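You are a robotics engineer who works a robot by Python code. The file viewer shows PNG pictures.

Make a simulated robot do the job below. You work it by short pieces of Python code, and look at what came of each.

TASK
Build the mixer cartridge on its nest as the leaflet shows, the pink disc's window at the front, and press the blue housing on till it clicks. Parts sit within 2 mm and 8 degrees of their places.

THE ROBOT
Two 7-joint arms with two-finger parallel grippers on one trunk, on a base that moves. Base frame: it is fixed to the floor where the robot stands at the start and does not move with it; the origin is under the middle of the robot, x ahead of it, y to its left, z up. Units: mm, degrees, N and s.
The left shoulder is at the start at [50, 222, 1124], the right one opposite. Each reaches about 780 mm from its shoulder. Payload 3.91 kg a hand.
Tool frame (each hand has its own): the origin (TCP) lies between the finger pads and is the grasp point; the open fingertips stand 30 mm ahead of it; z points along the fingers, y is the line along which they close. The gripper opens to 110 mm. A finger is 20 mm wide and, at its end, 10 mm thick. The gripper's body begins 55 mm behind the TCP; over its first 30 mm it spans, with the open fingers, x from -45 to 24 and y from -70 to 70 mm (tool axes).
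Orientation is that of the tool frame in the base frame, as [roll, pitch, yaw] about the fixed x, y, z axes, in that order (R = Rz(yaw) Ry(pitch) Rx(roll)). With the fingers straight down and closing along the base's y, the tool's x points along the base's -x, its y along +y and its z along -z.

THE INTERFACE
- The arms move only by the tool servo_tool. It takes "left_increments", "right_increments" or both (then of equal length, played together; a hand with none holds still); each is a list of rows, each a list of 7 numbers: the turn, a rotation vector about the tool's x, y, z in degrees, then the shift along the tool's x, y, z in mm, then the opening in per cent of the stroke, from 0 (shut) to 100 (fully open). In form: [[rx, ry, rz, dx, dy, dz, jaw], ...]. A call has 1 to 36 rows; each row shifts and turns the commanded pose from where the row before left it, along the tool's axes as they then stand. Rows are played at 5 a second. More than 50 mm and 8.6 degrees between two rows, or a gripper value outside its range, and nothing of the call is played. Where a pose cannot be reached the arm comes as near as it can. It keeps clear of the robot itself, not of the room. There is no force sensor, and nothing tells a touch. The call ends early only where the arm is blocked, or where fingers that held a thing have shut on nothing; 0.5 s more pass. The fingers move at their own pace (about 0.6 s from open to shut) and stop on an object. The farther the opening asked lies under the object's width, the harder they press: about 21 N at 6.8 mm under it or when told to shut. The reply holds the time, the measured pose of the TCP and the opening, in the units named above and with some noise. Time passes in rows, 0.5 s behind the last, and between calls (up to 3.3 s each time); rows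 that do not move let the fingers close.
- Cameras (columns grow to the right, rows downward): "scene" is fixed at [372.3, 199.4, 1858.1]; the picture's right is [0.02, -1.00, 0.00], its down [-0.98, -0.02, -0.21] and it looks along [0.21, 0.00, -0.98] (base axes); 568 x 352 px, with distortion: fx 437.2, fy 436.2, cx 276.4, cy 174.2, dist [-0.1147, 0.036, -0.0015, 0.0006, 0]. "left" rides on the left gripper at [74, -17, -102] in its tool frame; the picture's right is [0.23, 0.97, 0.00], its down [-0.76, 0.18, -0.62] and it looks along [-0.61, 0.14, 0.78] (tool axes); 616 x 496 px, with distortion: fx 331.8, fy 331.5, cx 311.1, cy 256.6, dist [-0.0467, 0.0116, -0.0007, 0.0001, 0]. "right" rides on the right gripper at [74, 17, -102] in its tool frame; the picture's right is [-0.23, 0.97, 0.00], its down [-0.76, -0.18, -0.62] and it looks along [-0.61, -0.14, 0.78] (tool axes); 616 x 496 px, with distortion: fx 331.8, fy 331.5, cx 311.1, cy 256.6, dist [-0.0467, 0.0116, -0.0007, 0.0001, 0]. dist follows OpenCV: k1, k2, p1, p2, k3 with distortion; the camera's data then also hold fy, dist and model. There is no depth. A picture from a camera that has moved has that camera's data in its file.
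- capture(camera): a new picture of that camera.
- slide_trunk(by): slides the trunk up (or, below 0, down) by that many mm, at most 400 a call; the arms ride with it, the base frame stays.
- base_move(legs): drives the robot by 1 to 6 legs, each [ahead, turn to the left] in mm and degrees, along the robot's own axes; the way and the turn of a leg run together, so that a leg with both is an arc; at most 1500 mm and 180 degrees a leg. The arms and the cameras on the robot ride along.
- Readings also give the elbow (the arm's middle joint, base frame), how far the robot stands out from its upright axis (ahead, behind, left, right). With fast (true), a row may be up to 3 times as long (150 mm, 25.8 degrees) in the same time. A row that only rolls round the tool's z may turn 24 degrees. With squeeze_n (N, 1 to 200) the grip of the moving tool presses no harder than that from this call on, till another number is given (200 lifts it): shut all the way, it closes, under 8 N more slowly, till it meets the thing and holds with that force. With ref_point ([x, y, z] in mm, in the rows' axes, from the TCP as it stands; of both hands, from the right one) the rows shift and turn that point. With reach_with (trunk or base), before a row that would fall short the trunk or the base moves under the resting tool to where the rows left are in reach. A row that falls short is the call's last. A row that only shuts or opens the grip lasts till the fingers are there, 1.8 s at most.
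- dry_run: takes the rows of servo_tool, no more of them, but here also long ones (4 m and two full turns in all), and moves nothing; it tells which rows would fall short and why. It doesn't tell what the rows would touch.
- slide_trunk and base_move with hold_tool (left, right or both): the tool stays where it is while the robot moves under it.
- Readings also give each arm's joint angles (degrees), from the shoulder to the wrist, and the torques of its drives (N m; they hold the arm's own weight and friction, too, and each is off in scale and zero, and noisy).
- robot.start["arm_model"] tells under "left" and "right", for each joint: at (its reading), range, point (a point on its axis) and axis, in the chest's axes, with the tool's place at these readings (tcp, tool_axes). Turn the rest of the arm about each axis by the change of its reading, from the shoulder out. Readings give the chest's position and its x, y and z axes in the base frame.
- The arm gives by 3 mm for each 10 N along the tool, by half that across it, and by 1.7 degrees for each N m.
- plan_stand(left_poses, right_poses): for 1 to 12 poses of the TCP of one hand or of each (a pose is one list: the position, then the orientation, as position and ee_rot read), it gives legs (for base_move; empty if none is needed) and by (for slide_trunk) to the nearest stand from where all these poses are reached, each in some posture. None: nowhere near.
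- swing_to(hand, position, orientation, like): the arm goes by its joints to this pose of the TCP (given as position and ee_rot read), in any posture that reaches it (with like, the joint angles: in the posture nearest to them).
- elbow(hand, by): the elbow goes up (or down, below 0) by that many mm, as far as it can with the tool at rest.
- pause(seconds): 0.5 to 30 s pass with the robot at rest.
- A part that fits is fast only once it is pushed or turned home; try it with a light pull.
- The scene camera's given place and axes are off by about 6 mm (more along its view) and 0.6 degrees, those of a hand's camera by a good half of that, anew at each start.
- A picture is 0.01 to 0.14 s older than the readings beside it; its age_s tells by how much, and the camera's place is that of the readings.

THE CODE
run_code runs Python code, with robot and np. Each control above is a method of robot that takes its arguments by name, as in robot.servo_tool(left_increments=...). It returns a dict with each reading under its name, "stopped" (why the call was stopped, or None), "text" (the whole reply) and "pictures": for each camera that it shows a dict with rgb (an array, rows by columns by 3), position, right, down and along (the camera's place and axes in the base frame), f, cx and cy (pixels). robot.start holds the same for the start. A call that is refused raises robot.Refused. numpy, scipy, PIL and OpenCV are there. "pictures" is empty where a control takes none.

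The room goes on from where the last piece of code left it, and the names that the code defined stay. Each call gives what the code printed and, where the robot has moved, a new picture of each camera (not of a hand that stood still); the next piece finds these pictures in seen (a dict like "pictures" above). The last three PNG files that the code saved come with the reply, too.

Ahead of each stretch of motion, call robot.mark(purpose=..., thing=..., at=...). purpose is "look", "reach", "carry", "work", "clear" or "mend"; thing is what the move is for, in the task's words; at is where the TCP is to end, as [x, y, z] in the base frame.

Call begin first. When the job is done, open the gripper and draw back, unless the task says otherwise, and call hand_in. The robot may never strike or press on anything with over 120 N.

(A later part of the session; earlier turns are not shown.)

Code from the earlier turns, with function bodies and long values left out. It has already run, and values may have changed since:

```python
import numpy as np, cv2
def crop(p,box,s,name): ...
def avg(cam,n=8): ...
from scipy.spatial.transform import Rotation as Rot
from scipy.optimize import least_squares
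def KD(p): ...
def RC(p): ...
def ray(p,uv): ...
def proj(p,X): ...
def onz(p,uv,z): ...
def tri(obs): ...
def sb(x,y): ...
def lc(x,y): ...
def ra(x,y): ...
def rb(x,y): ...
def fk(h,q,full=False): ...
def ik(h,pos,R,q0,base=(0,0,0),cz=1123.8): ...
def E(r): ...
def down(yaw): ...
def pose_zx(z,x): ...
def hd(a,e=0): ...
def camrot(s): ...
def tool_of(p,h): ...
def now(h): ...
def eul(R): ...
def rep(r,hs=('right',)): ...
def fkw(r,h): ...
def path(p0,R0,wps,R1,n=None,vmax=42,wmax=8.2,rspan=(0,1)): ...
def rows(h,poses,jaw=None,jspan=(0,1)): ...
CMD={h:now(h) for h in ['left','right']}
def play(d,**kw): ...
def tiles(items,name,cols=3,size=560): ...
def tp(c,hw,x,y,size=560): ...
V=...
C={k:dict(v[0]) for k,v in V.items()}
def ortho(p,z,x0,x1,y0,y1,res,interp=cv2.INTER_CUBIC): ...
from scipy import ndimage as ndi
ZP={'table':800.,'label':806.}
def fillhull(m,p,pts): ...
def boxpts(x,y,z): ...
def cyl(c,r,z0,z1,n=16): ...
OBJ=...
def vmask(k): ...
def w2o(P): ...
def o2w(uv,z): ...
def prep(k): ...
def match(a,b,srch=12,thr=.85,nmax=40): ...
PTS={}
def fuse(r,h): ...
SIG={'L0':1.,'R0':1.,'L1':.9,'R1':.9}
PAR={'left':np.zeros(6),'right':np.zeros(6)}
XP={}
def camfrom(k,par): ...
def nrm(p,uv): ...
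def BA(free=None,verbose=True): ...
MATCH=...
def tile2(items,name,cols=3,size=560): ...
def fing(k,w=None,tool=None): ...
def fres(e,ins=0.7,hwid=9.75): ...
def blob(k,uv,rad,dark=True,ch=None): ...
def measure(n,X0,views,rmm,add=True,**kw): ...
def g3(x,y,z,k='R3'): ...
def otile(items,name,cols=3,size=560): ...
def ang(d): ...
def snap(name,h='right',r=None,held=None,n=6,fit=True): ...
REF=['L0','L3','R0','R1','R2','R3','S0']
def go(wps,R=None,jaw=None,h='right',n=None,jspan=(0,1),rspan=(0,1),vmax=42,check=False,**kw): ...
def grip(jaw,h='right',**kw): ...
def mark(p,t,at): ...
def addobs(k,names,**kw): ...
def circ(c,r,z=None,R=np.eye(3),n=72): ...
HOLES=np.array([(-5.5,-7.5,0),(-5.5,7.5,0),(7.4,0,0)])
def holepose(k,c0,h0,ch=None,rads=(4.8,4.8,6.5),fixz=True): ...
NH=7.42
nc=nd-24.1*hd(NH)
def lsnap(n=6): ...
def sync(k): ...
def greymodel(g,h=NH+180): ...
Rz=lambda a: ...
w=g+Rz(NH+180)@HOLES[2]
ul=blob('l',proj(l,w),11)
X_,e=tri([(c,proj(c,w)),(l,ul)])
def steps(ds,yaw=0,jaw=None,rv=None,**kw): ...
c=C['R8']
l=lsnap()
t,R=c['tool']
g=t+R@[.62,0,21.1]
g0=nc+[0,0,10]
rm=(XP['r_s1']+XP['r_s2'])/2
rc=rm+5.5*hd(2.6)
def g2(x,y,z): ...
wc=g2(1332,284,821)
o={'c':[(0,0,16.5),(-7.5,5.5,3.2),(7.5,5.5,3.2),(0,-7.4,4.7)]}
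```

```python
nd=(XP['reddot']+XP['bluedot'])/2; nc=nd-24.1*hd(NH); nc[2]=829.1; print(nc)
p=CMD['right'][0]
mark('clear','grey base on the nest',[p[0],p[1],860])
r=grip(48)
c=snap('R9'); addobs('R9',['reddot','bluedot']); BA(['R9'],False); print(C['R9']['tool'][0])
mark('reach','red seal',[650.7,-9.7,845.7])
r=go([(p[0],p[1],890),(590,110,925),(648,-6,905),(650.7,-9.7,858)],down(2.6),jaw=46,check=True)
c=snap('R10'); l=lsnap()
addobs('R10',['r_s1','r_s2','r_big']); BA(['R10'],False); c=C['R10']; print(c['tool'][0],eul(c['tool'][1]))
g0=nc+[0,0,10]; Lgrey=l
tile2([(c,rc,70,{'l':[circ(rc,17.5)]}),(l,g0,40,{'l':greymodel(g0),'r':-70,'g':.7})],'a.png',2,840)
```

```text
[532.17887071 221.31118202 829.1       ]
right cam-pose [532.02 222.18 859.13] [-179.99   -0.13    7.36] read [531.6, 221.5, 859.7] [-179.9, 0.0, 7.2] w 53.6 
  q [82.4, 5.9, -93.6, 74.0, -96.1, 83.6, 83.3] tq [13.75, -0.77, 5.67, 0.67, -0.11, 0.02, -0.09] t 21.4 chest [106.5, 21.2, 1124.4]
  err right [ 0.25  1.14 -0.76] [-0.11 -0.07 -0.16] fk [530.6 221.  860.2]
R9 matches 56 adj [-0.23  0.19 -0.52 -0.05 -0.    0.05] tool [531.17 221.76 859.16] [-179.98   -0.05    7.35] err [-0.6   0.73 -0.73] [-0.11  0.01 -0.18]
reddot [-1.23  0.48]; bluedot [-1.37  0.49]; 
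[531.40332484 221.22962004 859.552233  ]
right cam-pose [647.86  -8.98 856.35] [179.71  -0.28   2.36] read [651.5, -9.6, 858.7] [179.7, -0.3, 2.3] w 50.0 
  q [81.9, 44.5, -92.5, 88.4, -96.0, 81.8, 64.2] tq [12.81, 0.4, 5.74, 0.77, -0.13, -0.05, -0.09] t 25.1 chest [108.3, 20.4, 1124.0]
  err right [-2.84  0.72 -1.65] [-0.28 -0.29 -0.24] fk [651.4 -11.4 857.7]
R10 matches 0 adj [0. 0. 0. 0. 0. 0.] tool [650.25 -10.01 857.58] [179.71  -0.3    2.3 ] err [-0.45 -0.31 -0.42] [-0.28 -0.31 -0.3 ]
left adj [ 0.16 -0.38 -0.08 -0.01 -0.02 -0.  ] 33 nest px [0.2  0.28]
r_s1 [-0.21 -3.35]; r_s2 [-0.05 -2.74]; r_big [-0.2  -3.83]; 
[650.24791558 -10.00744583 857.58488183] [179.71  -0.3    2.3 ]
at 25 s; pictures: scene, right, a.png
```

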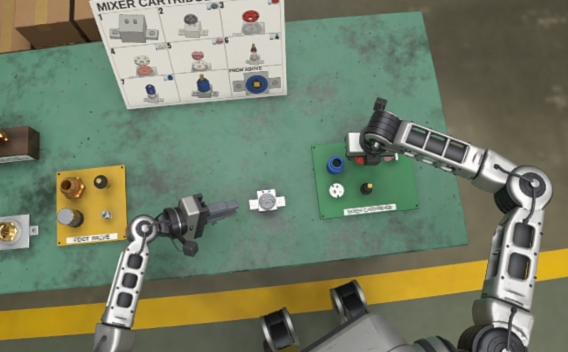

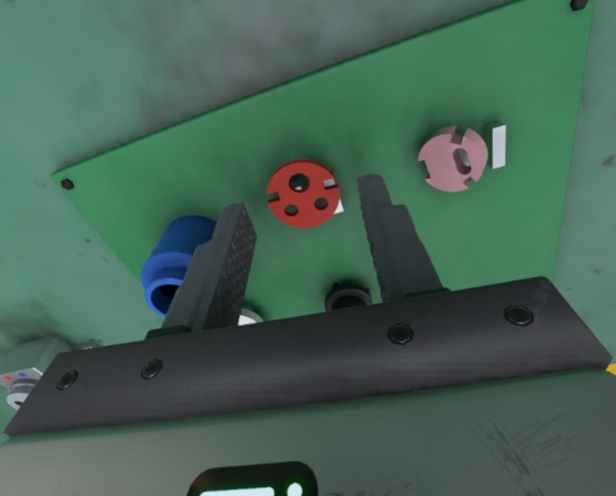

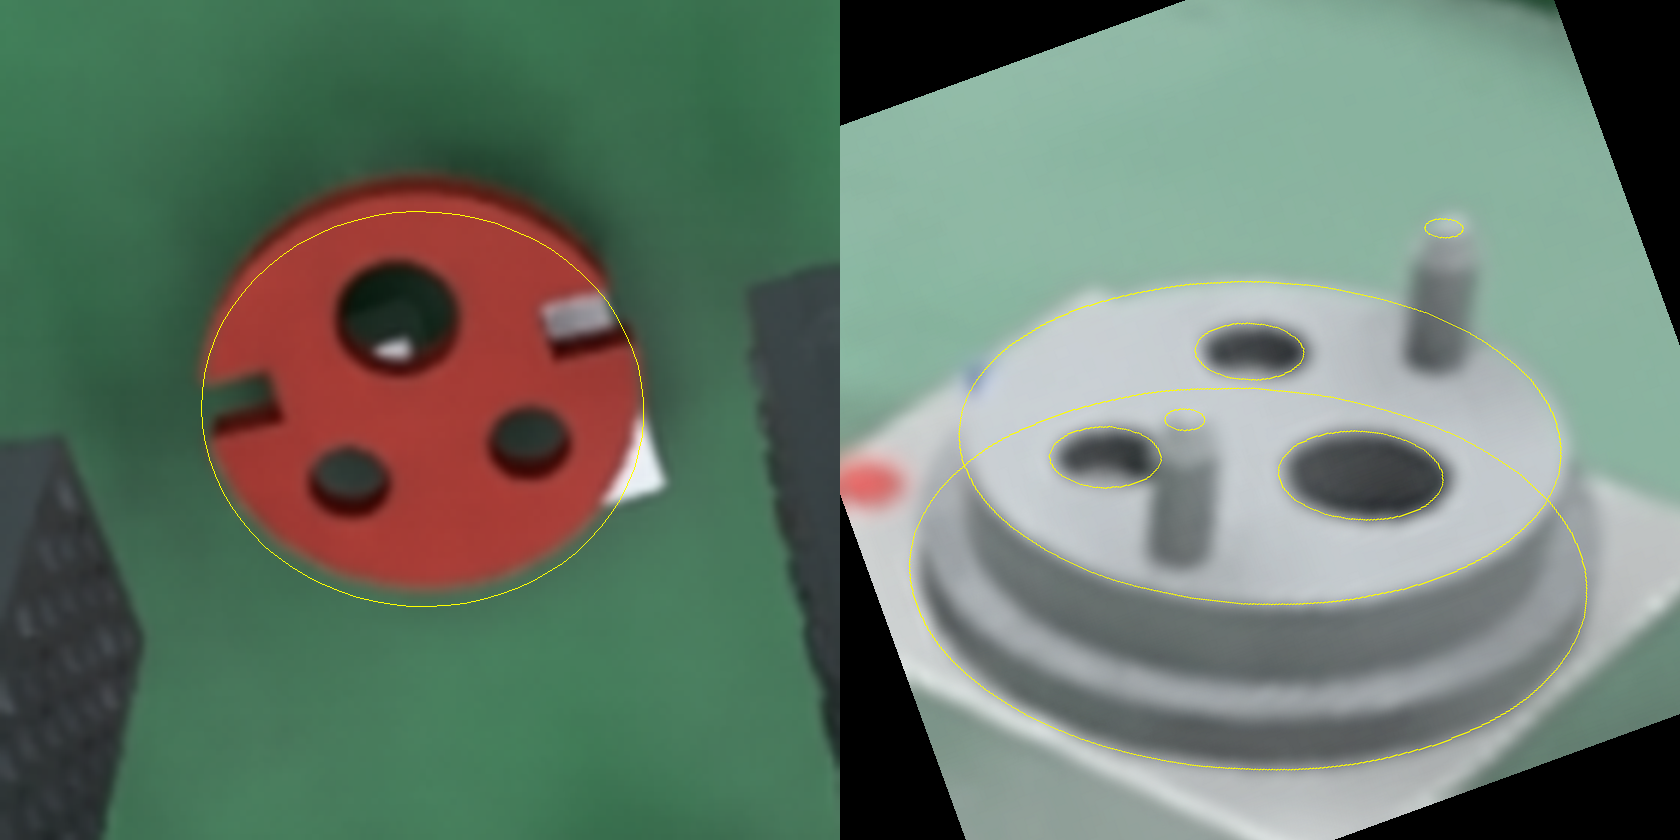

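```python
def addobs(k,names,tol=2,**kw):
    for n in names:
        rmm={'s1':4.8,'s2':4.8,'ig':6.5}.get(n[-2:],4.2); o=dict(kw)
        if n.startswith('r_'): o['ch']=(1,-1,0)
        if n=='stemtop': rmm=9;o=dict(dark=False,ch=(0,0,1))
        if n=='stemdot': rmm=2.6;o=dict(dark=False,ch=(1,0,0))
        if n=='reddot': rmm=3.2;o=dict(ch=(-.7,1,0))
        if n=='bluedot': rmm=3.2;o=dict(ch=(0,1,-.7))
        if n=='rail': rmm=13;o=dict(dark=False,ch=(-.5,1,.5))
        u0=proj(C[k],XP[n]); uv=blob(k,u0,rmm*C[k]['f']/((XP[n]-C[k]['position'])@C[k]['along']),**o); print(n,(uv-u0).round(2),end='; ')
        if abs(uv-u0).max()<tol: PTS[n][k]=uv
    print()
measure('rail',[656.4,-101,815.2],['R0','R1','R2','R3'],13,dark=False,ch=(0,0,1)); XP['rail']=np.array([656.4,-101,815.2])
for k in V:
    if k not in SIG: SIG[k]=.7
addobs('R10',['r_s1','r_s2','r_big','scrBL','rail'],tol=6); BA(['R10'])
addobs('R10',['r_s1','r_s2','r_big','scrBL','rail'],tol=6)
prep('R10'); ms=[m for k in REF for m in match('R10',k,8,thr=.8,nmax=25)]; print([(m[1],len(m[3])) for m in ms]); MATCH.extend(ms)
BA(); c=C['R10']; print(c['tool'][0],eul(c['tool'][1]))
rm=(XP['r_s1']+XP['r_s2'])/2; rc=rm+5.5*hd(2.6); print(rc,XP['rail'],XP['r_big'])
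holepose('R10',rc,2.6,ch=(1,-1,0))
tile2([(c,rc,55,{'l':[circ(rc,17.5)]}),(c,(462,156),55),(c,(348,295),35,{'g':.5}),(c,(25,380),25,{'l':[XP['reddot'],XP['bluedot']]}),(c,(578,12),20,{'l':[XP['scrBR']]}),(c,XP['scrBL'],20,{'l':[XP['scrBL']]})],'a.png')
```

```text
rail [ 656.4 -100.9  815.1] [ 0.  -0.   0.1 -0.1  0.   0.1 -0.   0.2]
r_s1 [-0.2  -3.94]; r_s2 [-0.05 -3.39]; r_big [-0.12 -4.45]; scrBL [-0.7  -2.62]; rail [ 0.35 -4.31]; 
match n 0 rms 0 prior rms 1.22 {'table': 799.29, 'label': 807.59} []
R10 [-1.62  0.28  0.6  -0.03  0.01 -0.14] sd [0.1  0.09 0.14 0.06 0.08 0.05]
r_s1 [-0.12 -0.29]; r_s2 [0.1  0.11]; r_big [ 0.11 -0.63]; scrBL [0.03 0.31]; rail [-0.12  0.26]; 
[('R1', 4), ('R2', 3), ('S0', 2)]
match n 930 rms 0.41 prior rms 0.52 {'table': 799.23, 'label': 807.51} [0.32 0.43]
S0 [-0.83 -0.9  11.21 -0.22 -0.23  0.07] sd [2.55 1.98 1.11 0.1  0.14 0.06]
L0 [ 0.25 -0.51 -0.09 -0.04  0.03  0.09] sd [0.56 0.59 0.28 0.06 0.06 0.1 ]
L1 [-0.32 -0.06  0.1   0.01 -0.01  0.  ] sd [0.58 0.55 0.29 0.06 0.06 0.1 ]
L3 [-0.37  0.42 -0.07  0.04  0.04  0.06] sd [0.49 0.46 0.32 0.06 0.07 0.09]
R0 [0.18 0.73 0.05 0.02 0.01 0.03] sd [0.49 0.5  0.27 0.05 0.06 0.06]
R1 [-0.15 -0.47  0.17 -0.07 -0.04 -0.  ] sd [0.39 0.35 0.22 0.04 0.05 0.06]
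R2 [ 0.59  0.31  0.36  0.04 -0.04  0.03] sd [0.31 0.29 0.17 0.05 0.05 0.06]
R3 [-0.13  0.49  0.    0.04  0.07 -0.01] sd [0.3  0.27 0.15 0.05 0.05 0.06]
R4 [-0.13  0.33 -0.08 -0.06  0.02  0.03] sd [0.29 0.26 0.16 0.05 0.06 0.06]
R5 [-0.11  0.1  -0.03 -0.01 -0.01 -0.  ] sd [0.3  0.28 0.23 0.07 0.07 0.07]
R6 [ 0.39 -0.79 -0.2  -0.04 -0.   -0.15] sd [0.32 0.29 0.17 0.05 0.06 0.06]
R7 [ 0.33 -0.14  0.05  0.01  0.   -0.07] sd [0.31 0.28 0.17 0.05 0.07 0.06]
R8 [ 0.28 -0.44 -0.13 -0.04  0.02  0.  ] sd [0.31 0.28 0.18 0.05 0.07 0.07]
R9 [ 0.2  -0.45 -0.18 -0.01 -0.02  0.05] sd [0.31 0.28 0.21 0.06 0.07 0.07]
R10 [-0.95  0.4   0.03 -0.04  0.   -0.  ] sd [0.39 0.29 0.22 0.06 0.08 0.11]
left [ 0.86  2.47 -3.32 -0.19 -0.12 -0.39] sd [0.65 0.51 0.53 0.06 0.07 0.09]
right [-0.39  2.68  0.24 -0.27  0.17 -0.05] sd [0.2  0.18 0.25 0.04 0.05 0.07]
[649.30213954  -9.60661704 857.61060537] [179.67  -0.29   2.3 ]
[651.28581045  -9.5649561  818.62671613] [ 656.94089907 -100.91623537  814.22035213] [658.82676707  -9.15934076 818.64551507]
R10 part [651.36  -9.57 818.63   2.78] res [ 0.06 -0.07 -0.06 -0.13  0.    0.19] in tool [ 1.86 -0.18 38.99] rel yaw 0.48
at 25 s; pictures: a.png
```

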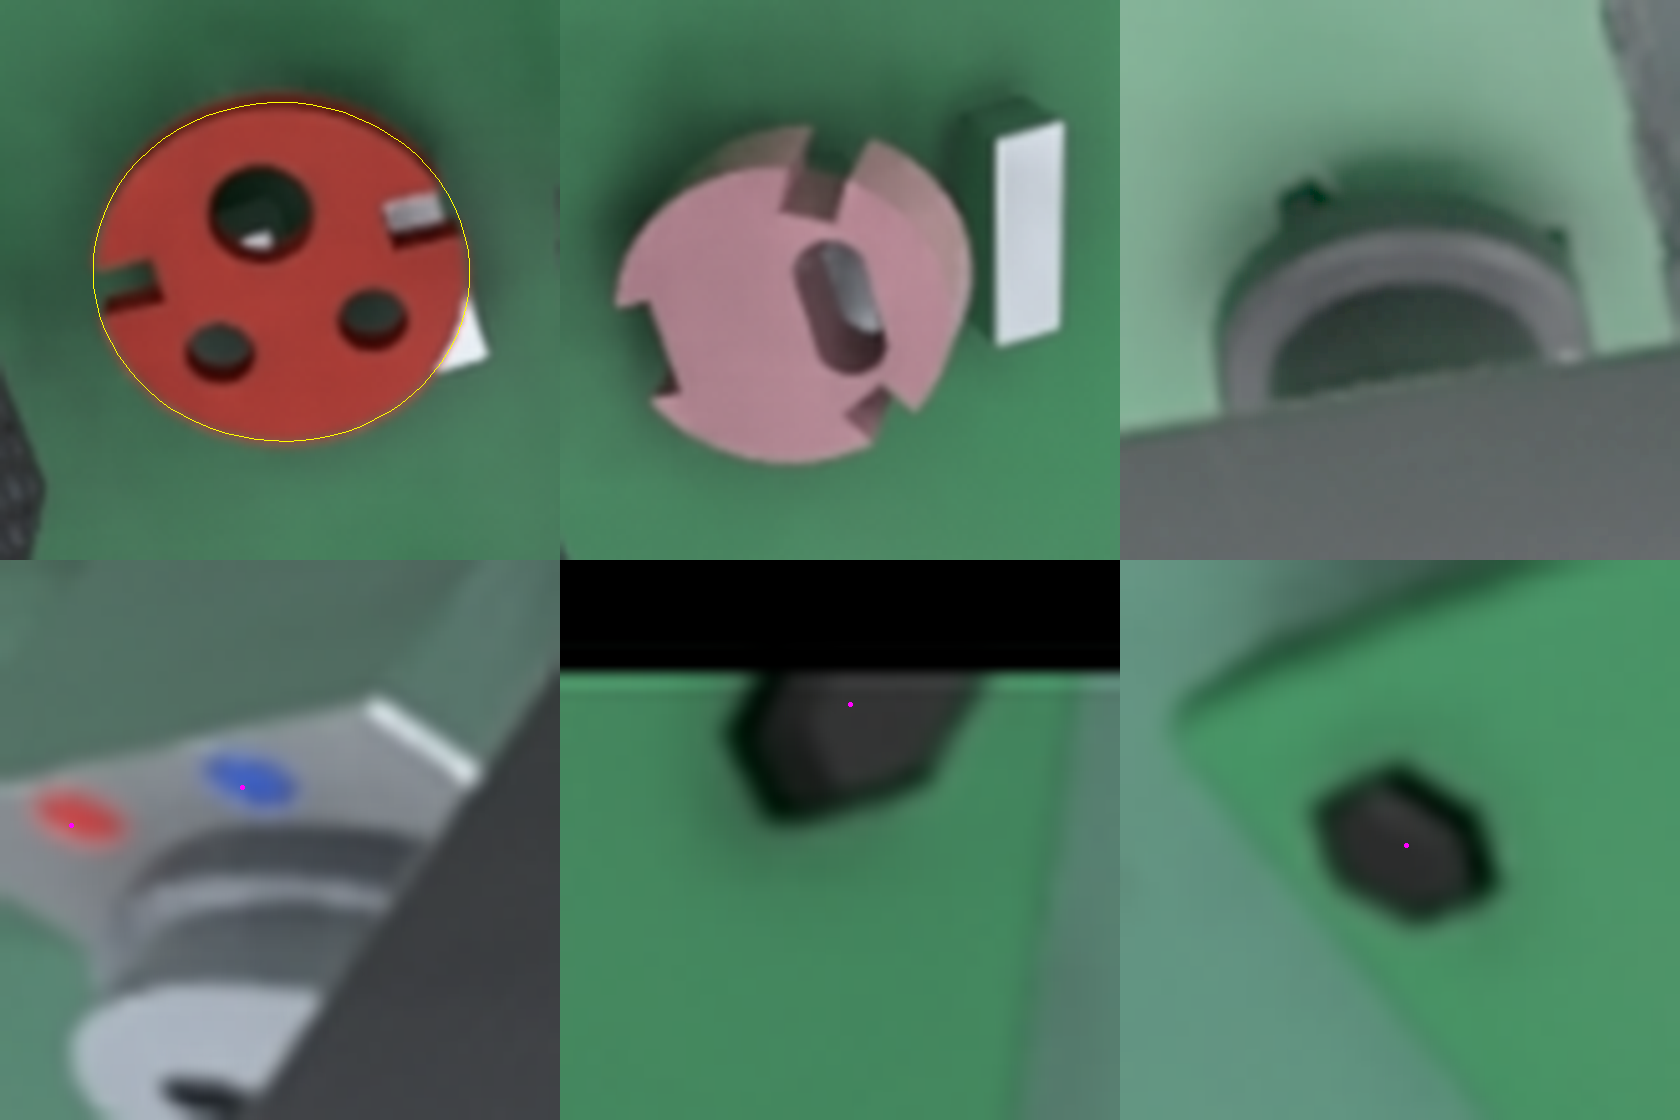

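```python
import inspect
sync('R10'); t,R=C['R10']['tool']
tg=np.array([651.3,-9.55,t[2]-12.5])
r=go([tg],down(2.7),n=4)
def snap2(name,pts,held=None,tol=7,table=True):
    SIG[name]=.8
    snap(name,held=held,fit=False); addobs(name,pts,tol=tol); BA([name],False)
    if table:
        prep(name); MATCH.extend([m for k in REF for m in match(name,k,6,nmax=8)])
    addobs(name,pts,tol=2); BA([name],False)
    t,R=C[name]['tool']; print(name,'adj',PAR[name].round(2),'tool',t.round(2),eul(R),'err',(t-CMD['right'][0]).round(2),Rot.from_matrix(R@CMD['right'][1].T).as_rotvec(degrees=True).round(2))
    return C[name]
c=snap2('R11',['r_s1','r_s2','r_big','scrBL','rail'])
holepose('R11',rc,2.6,ch=(1,-1,0));holepose('R11',rc,2.6,ch=(1,-1,0),fixz=False);holepose('R10',rc,2.6,ch=(1,-1,0),fixz=False)
tile2([(c,rc,75,{'l':[circ(rc,17.5)]+fing('R11'),'g':.7})],'a.png',1,900)
```

```text
right cam-pose [649.33  -8.34 845.65] [-179.76    0.21    2.87] read [650.8, -10.5, 846.0] [-179.7, 0.2, 2.8] w 50.0 
  q [80.5, 44.2, -92.6, 87.2, -96.1, 80.3, 62.8] tq [12.51, 0.84, 5.63, 1.07, -0.1, 0.0, -0.03] t 26.3 chest [108.4, 20.4, 1124.0]
  err right [-1.97  1.21  0.54] [0.23 0.22 0.17] fk [652.2 -11.1 845.8]
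r_s1 [ 0.55 -0.88]; r_s2 [ 0.67 -0.84]; r_big [ 0.75 -1.29]; scrBL [-0.23 -0.85]; rail [ 1.42 -1.37]; 
r_s1 [-0.15  0.11]; r_s2 [0.07 0.11]; r_big [ 0.13 -0.2 ]; scrBL [-0.04  0.02]; rail [ 0.05 -0.  ]; 
R11 adj [-0.55  0.41 -0.15  0.    0.01 -0.02] tool [650.23  -9.56 845.67] [-179.72    0.21    2.81] err [-1.07 -0.01  0.56] [0.27 0.23 0.1 ]
R11 part [651.34  -9.54 818.63   2.72] res [ 0.1  -0.16 -0.11 -0.24  0.01  0.36] in tool [ 1.21  0.17 27.04] rel yaw 359.91
R11 part [651.83  -9.65 819.47   2.72] res [ 0.22 -0.12 -0.2  -0.16 -0.02  0.26] in tool [ 1.69  0.3  26.19] rel yaw 359.91
R10 part [651.61  -9.62 819.11   2.78] res [ 0.12 -0.05 -0.1  -0.08 -0.01  0.13] in tool [ 2.11 -0.12 38.51] rel yaw 0.48
at 26 s; pictures: scene, right, a.png
```

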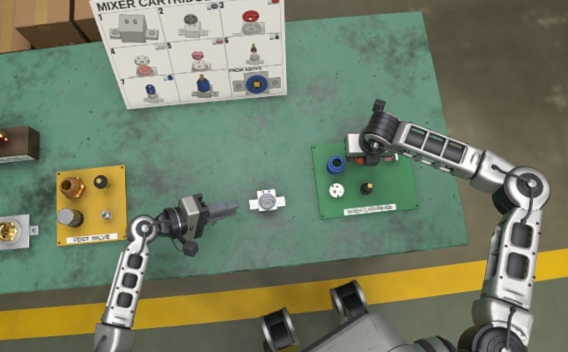

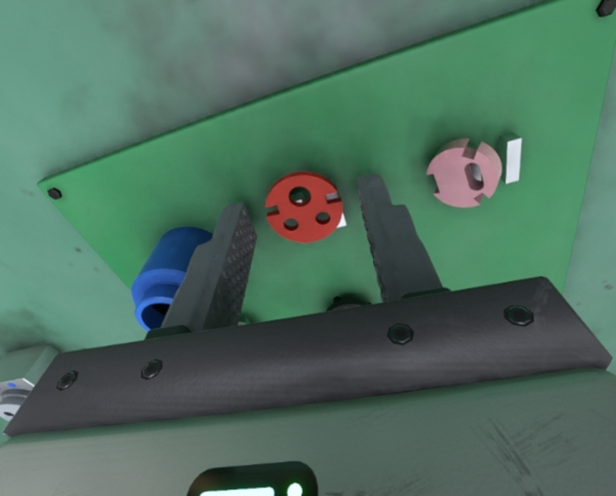

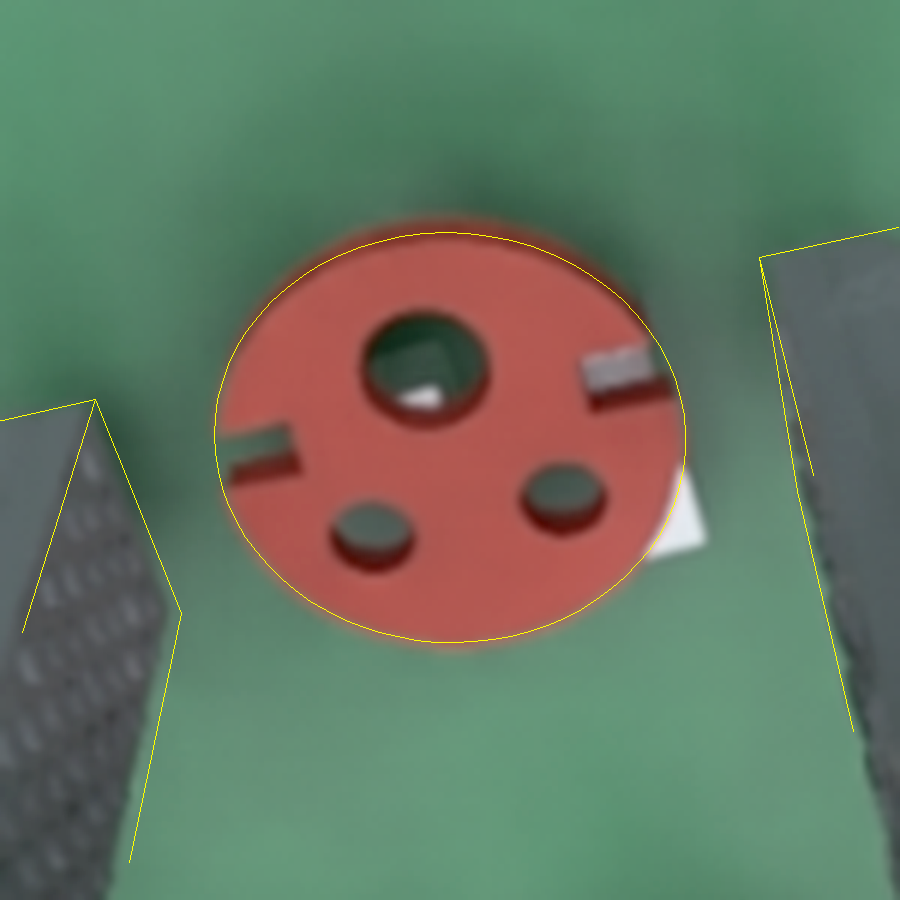

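```python
r=grip(0,squeeze_n=12)
c=snap2('R12',['scrBL','rail'],held=1)
x,uv=holepose('R12',rc+[0,0,.3],2.6,ch=(1,-1,0))
tile2([(c,rc,75,{'l':[circ(x[:3],17.5)]+fing('R12'),'g':.7})],'a.png',1,900)
```

```text
right cam-pose [649.23  -8.59 845.54] [-179.78    0.21    2.88] read [650.7, -10.9, 845.9] [-179.8, 0.2, 2.8] w 34.0 
  q [80.5, 44.2, -92.7, 87.3, -96.1, 80.3, 62.8] tq [13.28, 0.35, 6.05, 0.73, -0.04, -0.03, -0.1] t 27.6 chest [108.3, 20.4, 1124.0]
  err right [-2.07  0.96  0.43] [0.21 0.22 0.18] fk [651.4 -11.1 845.3]
scrBL [ 0.27 -0.5 ]; rail [ 1.12 -0.95]; 
scrBL [0.02 0.03]; rail [ 0.03 -0.02]; 
R12 adj [-0.31  0.38 -0.04  0.    0.   -0.04] tool [650.14  -9.83 845.55] [-179.78    0.22    2.82] err [-1.16 -0.28  0.44] [0.21 0.23 0.12]
R12 part [651.57  -9.62 818.93   2.78] res [ 0.03 -0.05 -0.01 -0.17 -0.02  0.2 ] in tool [ 1.54 -0.04 26.62] rel yaw 359.96
at 28 s; pictures: scene, right, a.png
```

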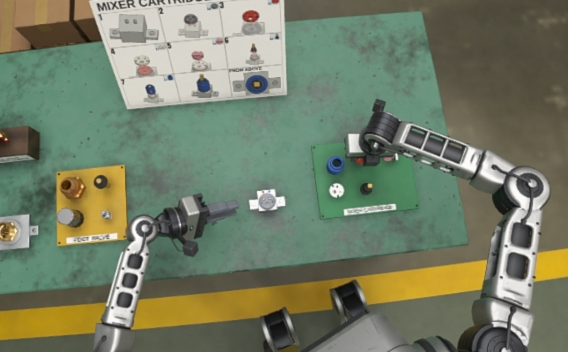

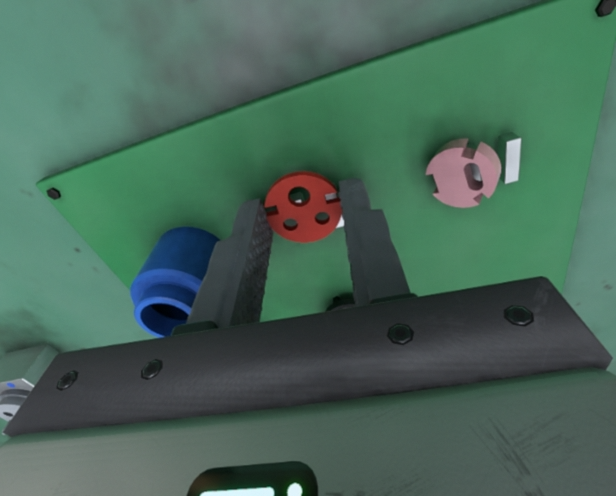

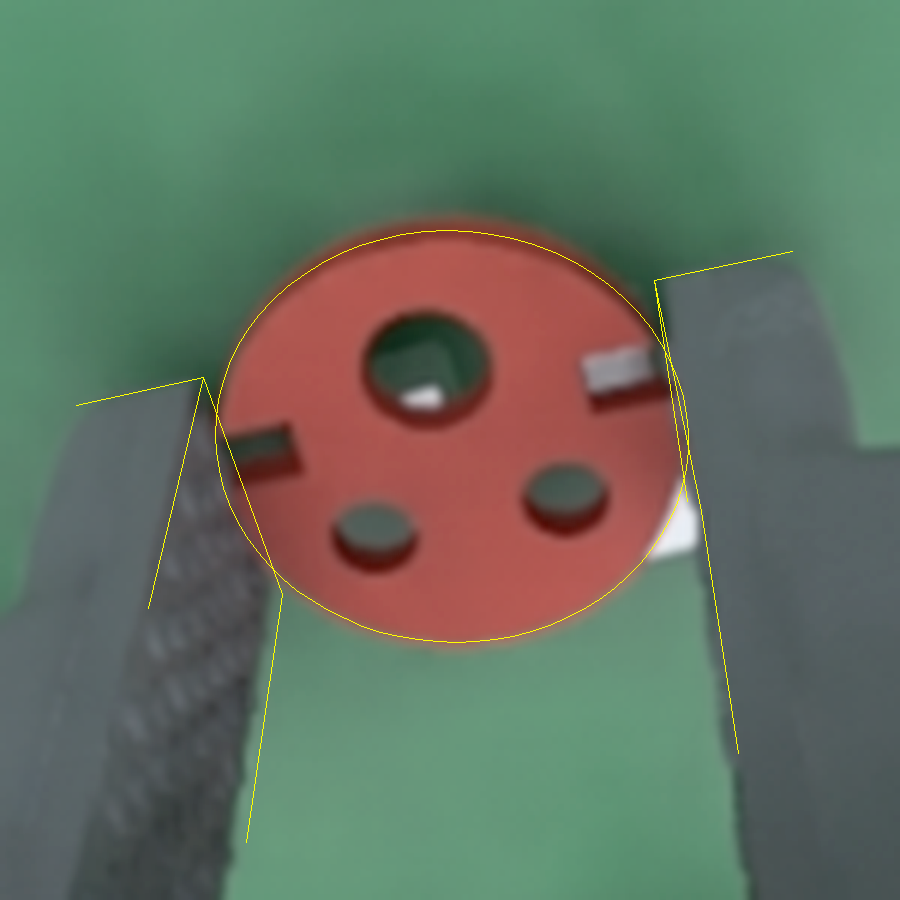

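```python
nd=(XP['reddot']+XP['bluedot'])/2; nc=nd-24.2*hd(NH); nc[2]=nd[2]-.2; print(nc)
uv12=uv; IN=np.array([1.4,0,26.6])
tg=nc-1.4*hd(NH+180); tg[2]=886
mark('carry','red seal onto the grey base',[tg[0],tg[1],869.7])
p=CMD['right'][0]
OBJ['nest']=np.r_[cyl((533,221),38,798,838),cyl((532,221),22,830,860)]; OBJ['ears']=boxpts((525,558),(176,268),(800,808)); OBJ.pop('grey'); OBJ['red']=cyl((648,-17),18,805,816)
r=go([(p[0],p[1],895),(600,90,935),(tg[0]+3,tg[1]-6,915),tg],np.array([0,0,NH+180-2.7]),check=True,rspan=(.1,.93))
c=snap('R13',held=1); l=lsnap()
t,R=c['tool']; x,uv=holepose('R13',t+R@IN,187.4,ch=(1,-1,0)); print(uv-uv12, x[:3]-nc)
def nestmodel(): return [np.array([(a,b,0) for a,b in [(-22,-21.75),(-22,21.75),(27.6,21.75),(27.6,-21.75),(-22,-21.75)]])@Rz(NH).T+nc]
def discmodel(g,th,h=NH+180,rs=(3.2,3.2,4.8)):
    Z=Rz(h); return [circ(g,17.5),circ(g,17.5,g[2]-th)]+[circ(g+Z@o,rr) for o,rr in zip(HOLES,rs)]+[np.array([(1.25,s*17.4,0),(1.25,s*11,0),(5.75,s*11,0),(5.75,s*16.5,0)])@Z.T+g for s in (1,-1)]
g0=nc+[0,0,10]
tile2([(c,x[:3]-[10,0,0],70,{'l':discmodel(x[:3],4)+nestmodel()+greymodel(g0)[:2]}),(l,g0+[0,0,8],45,{'l':discmodel(x[:3],4)+nestmodel()+greymodel(g0)[-2:],'r':-70,'g':.7})],'a.png',2,840)
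```

```text
[532.18442491 221.21586574 828.98546138]
right cam-pose [533.44 220.44 887.6 ] [ 179.93   -0.22 -172.49] read [535.0, 220.0, 886.7] [-179.9, -0.2, -172.6] w 33.8 
  q [85.6, 6.3, -92.6, 74.5, -93.2, 85.9, -97.1] tq [13.54, -0.99, 5.61, 0.39, -0.11, -0.02, -0.11] t 34.1 chest [107.2, 21.4, 1123.1]
  err right [-0.13 -0.95  1.6 ] [0.04 0.22 0.09] fk [534.4 220.4 887.4]
R13 matches 28 adj [-0.3  -0.15  0.12 -0.01  0.02 -0.03] tool [533.98 220.14 887.36] [-179.97   -0.23 -172.57] err [ 0.41 -1.26  1.36] [-0.05  0.22  0.01]
left adj [ 0.11 -0.44 -0.12 -0.01 -0.03  0.01] 29 nest px [0.15 0.36]
R13 part [532.28 219.68 860.77 186.51] res [ 0.69 -0.02 -0.56  0.02 -0.13  0.05] in tool [ 1.64 -0.22 26.6 ] rel yaw 359.08
[[-1.23983254  0.15451582]
 [-0.14230244 -0.36832318]
 [-0.10848638 -0.06132444]] [ 0.09415024 -1.53821296 31.77998704]
at 34 s; pictures: scene, right, a.png
```

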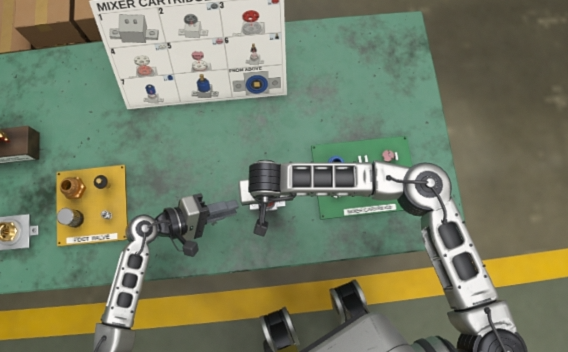

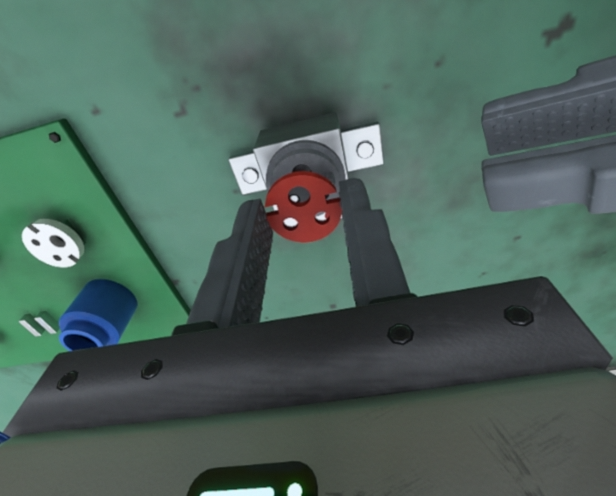

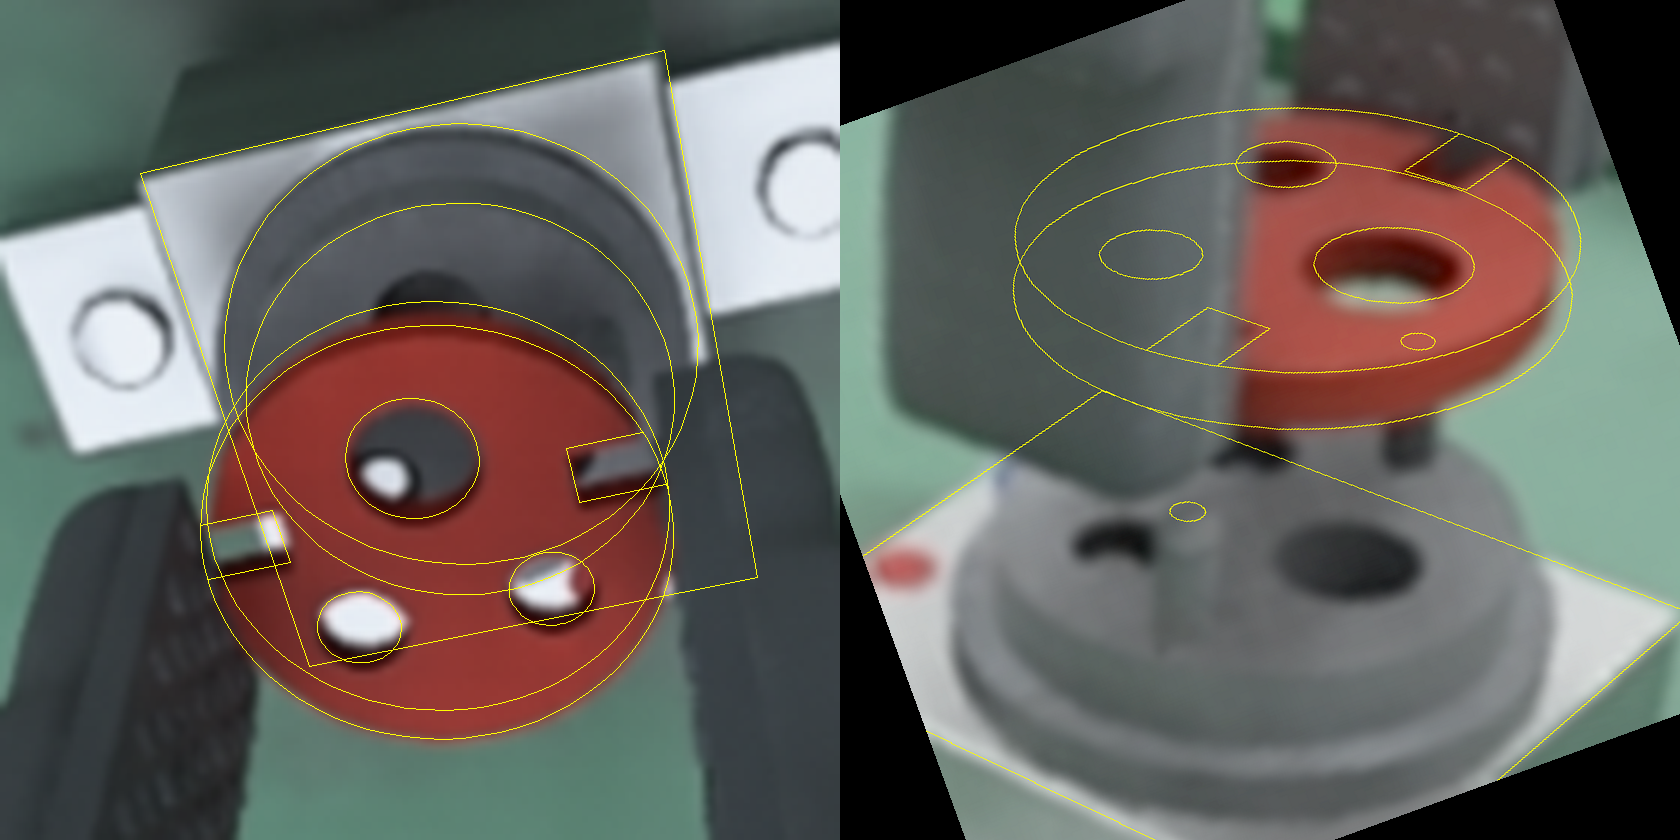

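```python
def seg(a,b,step=1.,trim=1.):
    a=np.array(a,float);b=np.array(b,float);L=np.linalg.norm(b-a);d=(b-a)/L;s=np.linspace(trim,L-trim,max(2,int((L-2*trim)/step)+1))
    return np.c_[a+s[:,None]*d,np.tile(d,(len(s),1))]
def arc(c,r,a0,a1,step=1.):
    a=np.radians(np.linspace(a0,a1,max(3,int(abs(a1-a0)*np.pi/180*r/step))))
    return np.c_[np.array(c,float)+r*np.c_[np.cos(a),np.sin(a),0*a],-np.sin(a),np.cos(a),0*a]
def edges(p,S,rng=2.5,ch=None,thr=3):
    u=proj(p,S[:,:3]); d=proj(p,S[:,:3]+.1*S[:,3:])-u; d/=np.linalg.norm(d,axis=1)[:,None]; n=np.c_[-d[:,1],d[:,0]]
    s=np.arange(-rng-.5,rng+.51,.1); im=p['rgb'].astype(np.float32)
    if ch is not None: im=np.repeat((im@np.array(ch,np.float32))[...,None],3,2)
    pr=0
    for o in (-.6,0,.6):
        q=(u[:,None]+s[None,:,None]*n[:,None]+o*d[:,None]).astype(np.float32); pr=pr+cv2.remap(im,q[...,0],q[...,1],cv2.INTER_LANCZOS4)/3
    g=np.linalg.norm(pr[:,10:]-pr[:,:-10],axis=2)/3**.5; g=ndi.gaussian_filter1d(g,2,axis=1); s=s[5:-5]; i=g.argmax(1)
    ok=(i>0)&(i<len(s)-1)&(g.max(1)>thr)
    return u+n*s[i][:,None],n,ok
def xf(S,pos,R): return np.c_[S[:,:3]@R.T+pos,S[:,3:]@R.T]
def efit(obs,pos,R,sig=(5,5,5,.01,.01,5),rngs=(3,2,1.5),say=''):
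    """obs: (cam, samples in part frame, channel); gives the part's pose"""
    pos=np.array(pos,float); x=np.zeros(6); pose=lambda x:(pos+x[:3],Rot.from_rotvec(x[3:],degrees=True).as_matrix()@R)
    for rng in rngs:
        Es=[edges(p,xf(S,*pose(x)),rng,ch) for p,S,ch in obs]
        def f(x):
            e=np.concatenate([((proj(p,xf(S,*pose(x))[:,:3])-u)*n).sum(1)[ok] for (p,S,ch),(u,n,ok) in zip(obs,Es)])/.4
            return np.r_[e/(1+e*e)**.35*.5,x/np.array(sig)]
        s=least_squares(f,x); x=s.x
    sd=np.sqrt(np.diag(np.linalg.inv(s.jac.T@s.jac)))
    print(say,'shift',x.round(2),'sd',sd.round(2),'n',[(int(e[2].sum()),len(e[2])) for e in Es],'rms px',(s.fun[:-6].std()*.8).round(2))
    return pose(x)
def dots(S,pos,R): return [q for q in xf(S,pos,R)[:,:3]]
RN=Rz(NH); RF=Rz(NH+180)
# nest's top face from the clear views
nF=seg((-21.8,-21.7,0),(-21.8,21.7,0)); nB=seg((27.8,-21.7,0),(27.8,21.7,0)); nL=lambda a,b:seg((a,21.7,0),(b,21.7,0)); nR=lambda a,b:seg((a,-21.7,0),(b,-21.7,0))
efit([(C['L3'],np.r_[nF,nB,nL(-22,27),nR(-22,27)],None),(C['R6'],np.r_[nB,nL(0,27),nR(-18,27)],None)],nc,RN,say='nest L3+R6')
efit([(l,np.r_[nF,nL(-22,27),nR(-22,-12)],None)],nc,RN,sig=(5,5,.01,.01,.01,.01),say='nest left now')
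efit([(C['L3'],np.r_[nF,nL(-22,27),nR(-22,-12)],None)],nc,RN,sig=(5,5,.01,.01,.01,.01),say='nest L3')
efit([(c,np.r_[nF,nL(-22,0),nR(-22,0)],None)],nc,RN,sig=(5,5,.01,.01,.01,1),say='nest right now')
efit([(c,np.r_[nF,nL(-22,0),nR(-22,0)],None),(l,np.r_[nF,nL(-22,27),nR(-22,-12)],None)],nc,RN,say='nest both now')
def notch(s): return np.r_[seg((1.25,s*17,0),(1.25,s*11,0),.6,.7),seg((1.25,s*11,0),(5.75,s*11,0),.6,.7),seg((5.75,s*11,0),(5.75,s*16,0),.6,.7)]
gL=np.r_[arc(HOLES[2],4.75,0,360,.6),arc((0,0,0),17.6,-80,30),arc((0,0,-10),20.5,-130,20)]
gR=np.r_[arc(HOLES[2],4.75,-45,45,.4),arc((0,0,-6),20.5,50,85),arc((0,0,-10),20.5,-70,40)]
gp,gRm=efit([(c,gR,None),(l,gL,None)],g0,RF,sig=(5,5,5,.01,.01,.5),say='grey')
red=(1,-1,0)
rR=np.r_[arc((0,0,0),17.5,115,245),arc((0,0,-4),17.5,-55,40),arc(HOLES[2],4.8,-70,60),arc(HOLES[0],3.2,-70,60),arc(HOLES[1],3.2,-70,60)]
rL=np.r_[arc((0,0,0),17.5,35,65),arc((0,0,0),17.5,90,125),arc((0,0,-4),17.5,-65,25),arc(HOLES[2],4.8,-110,0)]
rp,rRm=efit([(c,rR,None),(l,rL,None)],t+R@IN,RF,sig=(5,5,5,.5,.5,2),say='red')
print('red-grey',(rp-gp).round(2),eul(rRm),eul(gRm),'in tool',R.T@(rp-t))
tile2([(c,rp-[10,0,0],70,{'l':dots(gR,gp,gRm)+dots(rR,rp,rRm)}),(l,g0+[0,0,8],45,{'l':dots(gL,gp,gRm)+dots(rL,rp,rRm),'r':-70,'g':.7})],'a.png',2,840)
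```

```text
nest L3+R6 shift [ 0.21 -0.09 -0.54 -0.    0.   -0.01] sd [0.05 0.06 0.07 0.01 0.01 0.17] n [(180, 180), (111, 112)] rms px 0.17
nest left now shift [-0.21  0.43  0.   -0.    0.    0.  ] sd [0.1  0.14 0.01 0.01 0.01 0.01] n [(79, 99)] rms px 0.13
nest L3 shift [-0.19  0.57  0.   -0.    0.    0.  ] sd [0.09 0.11 0.01 0.01 0.01 0.01] n [(99, 99)] rms px 0.11
nest right now shift [ 0.27 -0.12  0.   -0.    0.    0.07] sd [0.06 0.1  0.01 0.01 0.01 0.26] n [(80, 84)] rms px 0.24
nest both now shift [ 0.4  -0.07 -0.6  -0.   -0.    0.14] sd [0.09 0.09 0.17 0.01 0.01 0.24] n [(69, 84), (77, 99)] rms px 0.21
grey shift [ 0.22 -0.7  -0.53 -0.   -0.    0.08] sd [0.09 0.1  0.13 0.01 0.01 0.47] n [(69, 69), (124, 135)] rms px 0.2
red shift [ 0.88 -0.32 -0.92 -0.01  0.73 -0.75] sd [0.13 0.12 0.16 0.4  0.36 1.18] n [(86, 92), (51, 55)] rms px 0.27
red-grey [ 0.97 -0.9  21.4 ] [  -0.08   -0.72 -173.33] [   0.     0.  -172.5] in tool [ 0.56571499 -0.42558071 27.51353198]
at 34 s; pictures: a.png
```

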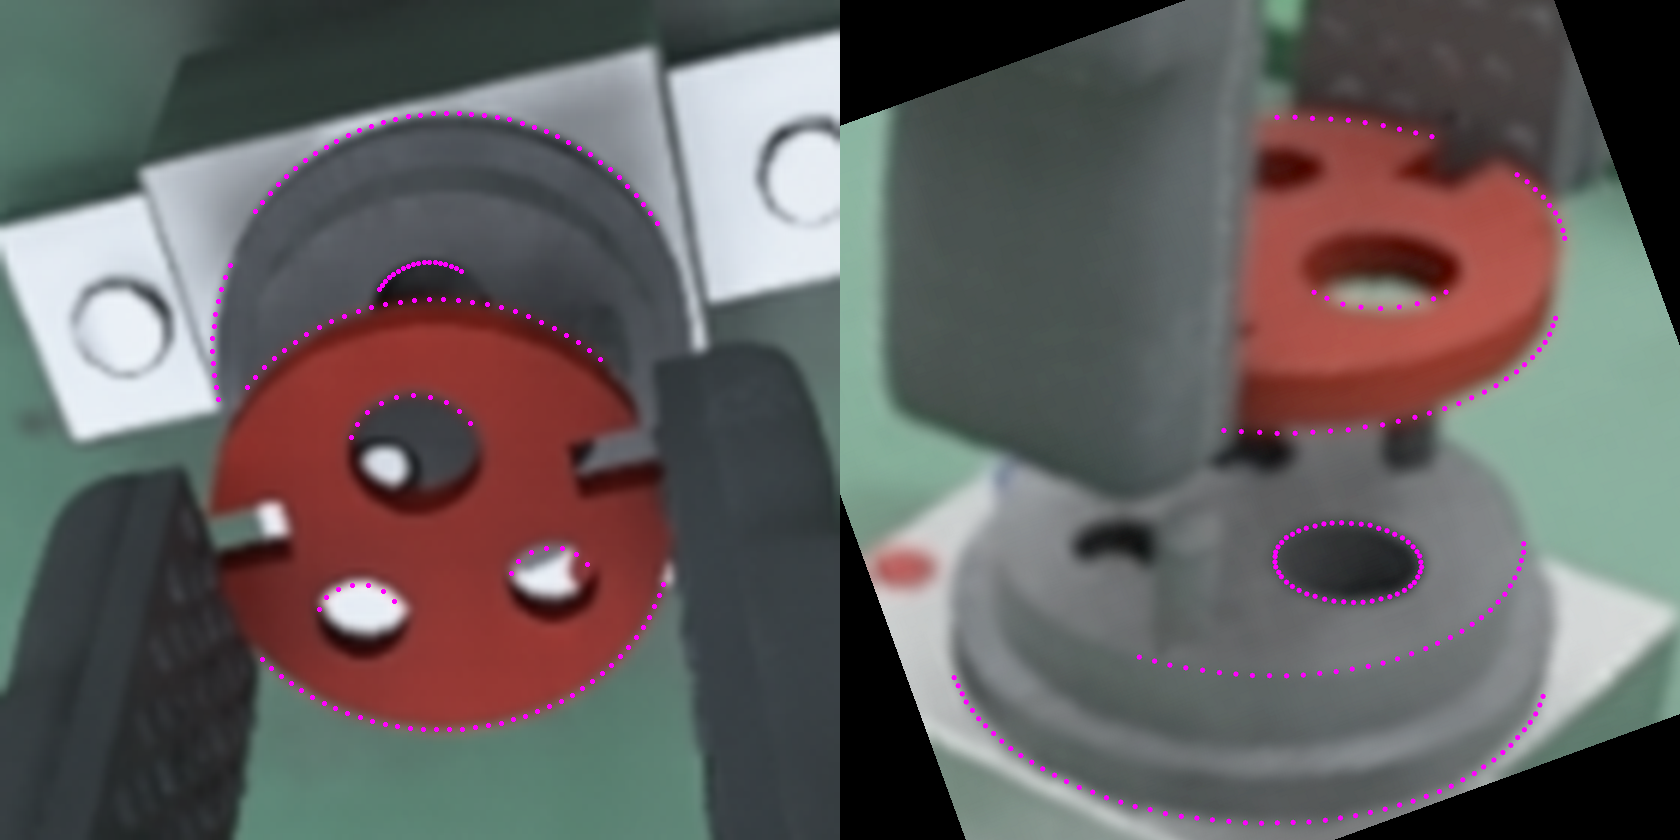

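```python
g9=np.r_[arc(HOLES[2],4.75,0,360,.6),arc(HOLES[0],3.3,-90,90,.4),arc(HOLES[1],3.3,-90,90,.4),arc((0,0,0),17.6,130,230)]
gLf=np.r_[arc(HOLES[2],4.75,0,360,.6),arc(HOLES[1],3.3,0,360,.6),arc((0,0,0),17.6,-150,30),arc((0,0,-10),20.5,-130,20)]
print(eul(efit([(C['R9'],g9,None),(Lgrey,gLf,None)],gp,RF,say='grey after release')[1]))
r=steps([(-.6,.55,-2),(-.37,.35,-2.5),(0,0,-1.8)])
c=snap('R14',held=1); l=lsnap(); t,R=c['tool']
gR2=np.r_[arc((0,0,-6),20.5,50,80),arc((0,0,-10),20.5,-70,40),arc((0,0,0),17.6,-40,20)]
gL2=np.r_[arc(HOLES[2],4.75,-150,30,.6),arc((0,0,0),17.6,-70,25),arc((0,0,-10),20.5,-130,20)]
gp,gRm=efit([(c,gR2,None),(l,gL2,None)],gp,RF,sig=(5,5,5,.01,.01,.5),say='grey')
rR=np.r_[arc((0,0,0),17.5,115,245),arc((0,0,-4),17.5,-55,40),arc(HOLES[2],4.8,-70,60),arc(HOLES[0],3.2,-70,60),arc(HOLES[1],3.2,-70,60),seg((5.75,11,0),(5.75,16,0),.4),seg((5.75,-11,0),(5.75,-16,0),.4)]
rp,rRm=efit([(c,rR,None),(l,rL,None)],t+R@[.6,-.4,27.5],RF,sig=(5,5,5,.5,.5,2),say='red')
print('red-grey',(rp-gp).round(2),eul(rRm),gp,'in tool',R.T@(rp-t))
tile2([(c,rp-[6,0,0],65,{'l':dots(gR2,gp,gRm)+dots(rR,rp,rRm)}),(l,g0+[0,0,6],45,{'l':dots(gL2,gp,gRm)+dots(rL,rp,rRm),'r':-70,'g':.7})],'a.png',2,840)
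```

```text
grey after release shift [-0.49  0.71  0.68 -0.    0.   -0.22] sd [0.05 0.05 0.06 0.01 0.01 0.37] n [(129, 129), (190, 191)] rms px 0.21
[  -0.    -0.  -172.8]
right cam-pose [532.18 221.76 881.99] [-179.87   -0.27 -172.51] read [533.1, 220.5, 880.8] [-179.9, -0.2, -172.6] w 33.8 
  q [85.0, 6.1, -93.0, 74.3, -93.6, 85.3, -96.9] tq [13.75, -0.07, 5.8, 0.58, -0.1, -0.02, -0.15] t 35.0 chest [107.3, 21.4, 1123.1]
  err right [-0.42 -0.54  2.29] [-0.16  0.25  0.07] fk [533.4 221.1 881. ]
R14 matches 25 adj [-0.18 -0.17  0.   -0.01  0.01  0.01] tool [532.73 220.93 881.26] [-179.91   -0.25 -172.59] err [ 0.13 -1.37  1.56] [-0.12  0.24 -0.01]
left adj [ 0.12 -0.44 -0.08 -0.01 -0.02 -0.01] 29 nest px [0.16 0.43]
grey shift [-0.02  0.05  0.1   0.   -0.    0.09] sd [0.1  0.1  0.15 0.01 0.01 0.49] n [(66, 67), (90, 106)] rms px 0.22
red shift [ 0.17 -0.1  -0.19 -0.07  0.68 -0.14] sd [0.12 0.11 0.16 0.39 0.36 0.5 ] n [(104, 108), (52, 55)] rms px 0.28
red-grey [-0.14 -0.27 15.02] [  -0.02   -0.68 -172.72] [532.37907697 220.56903984 838.55705351] in tool [ 0.44075063 -0.51938054 27.68812222]
at 35 s; pictures: scene, right, a.png
```

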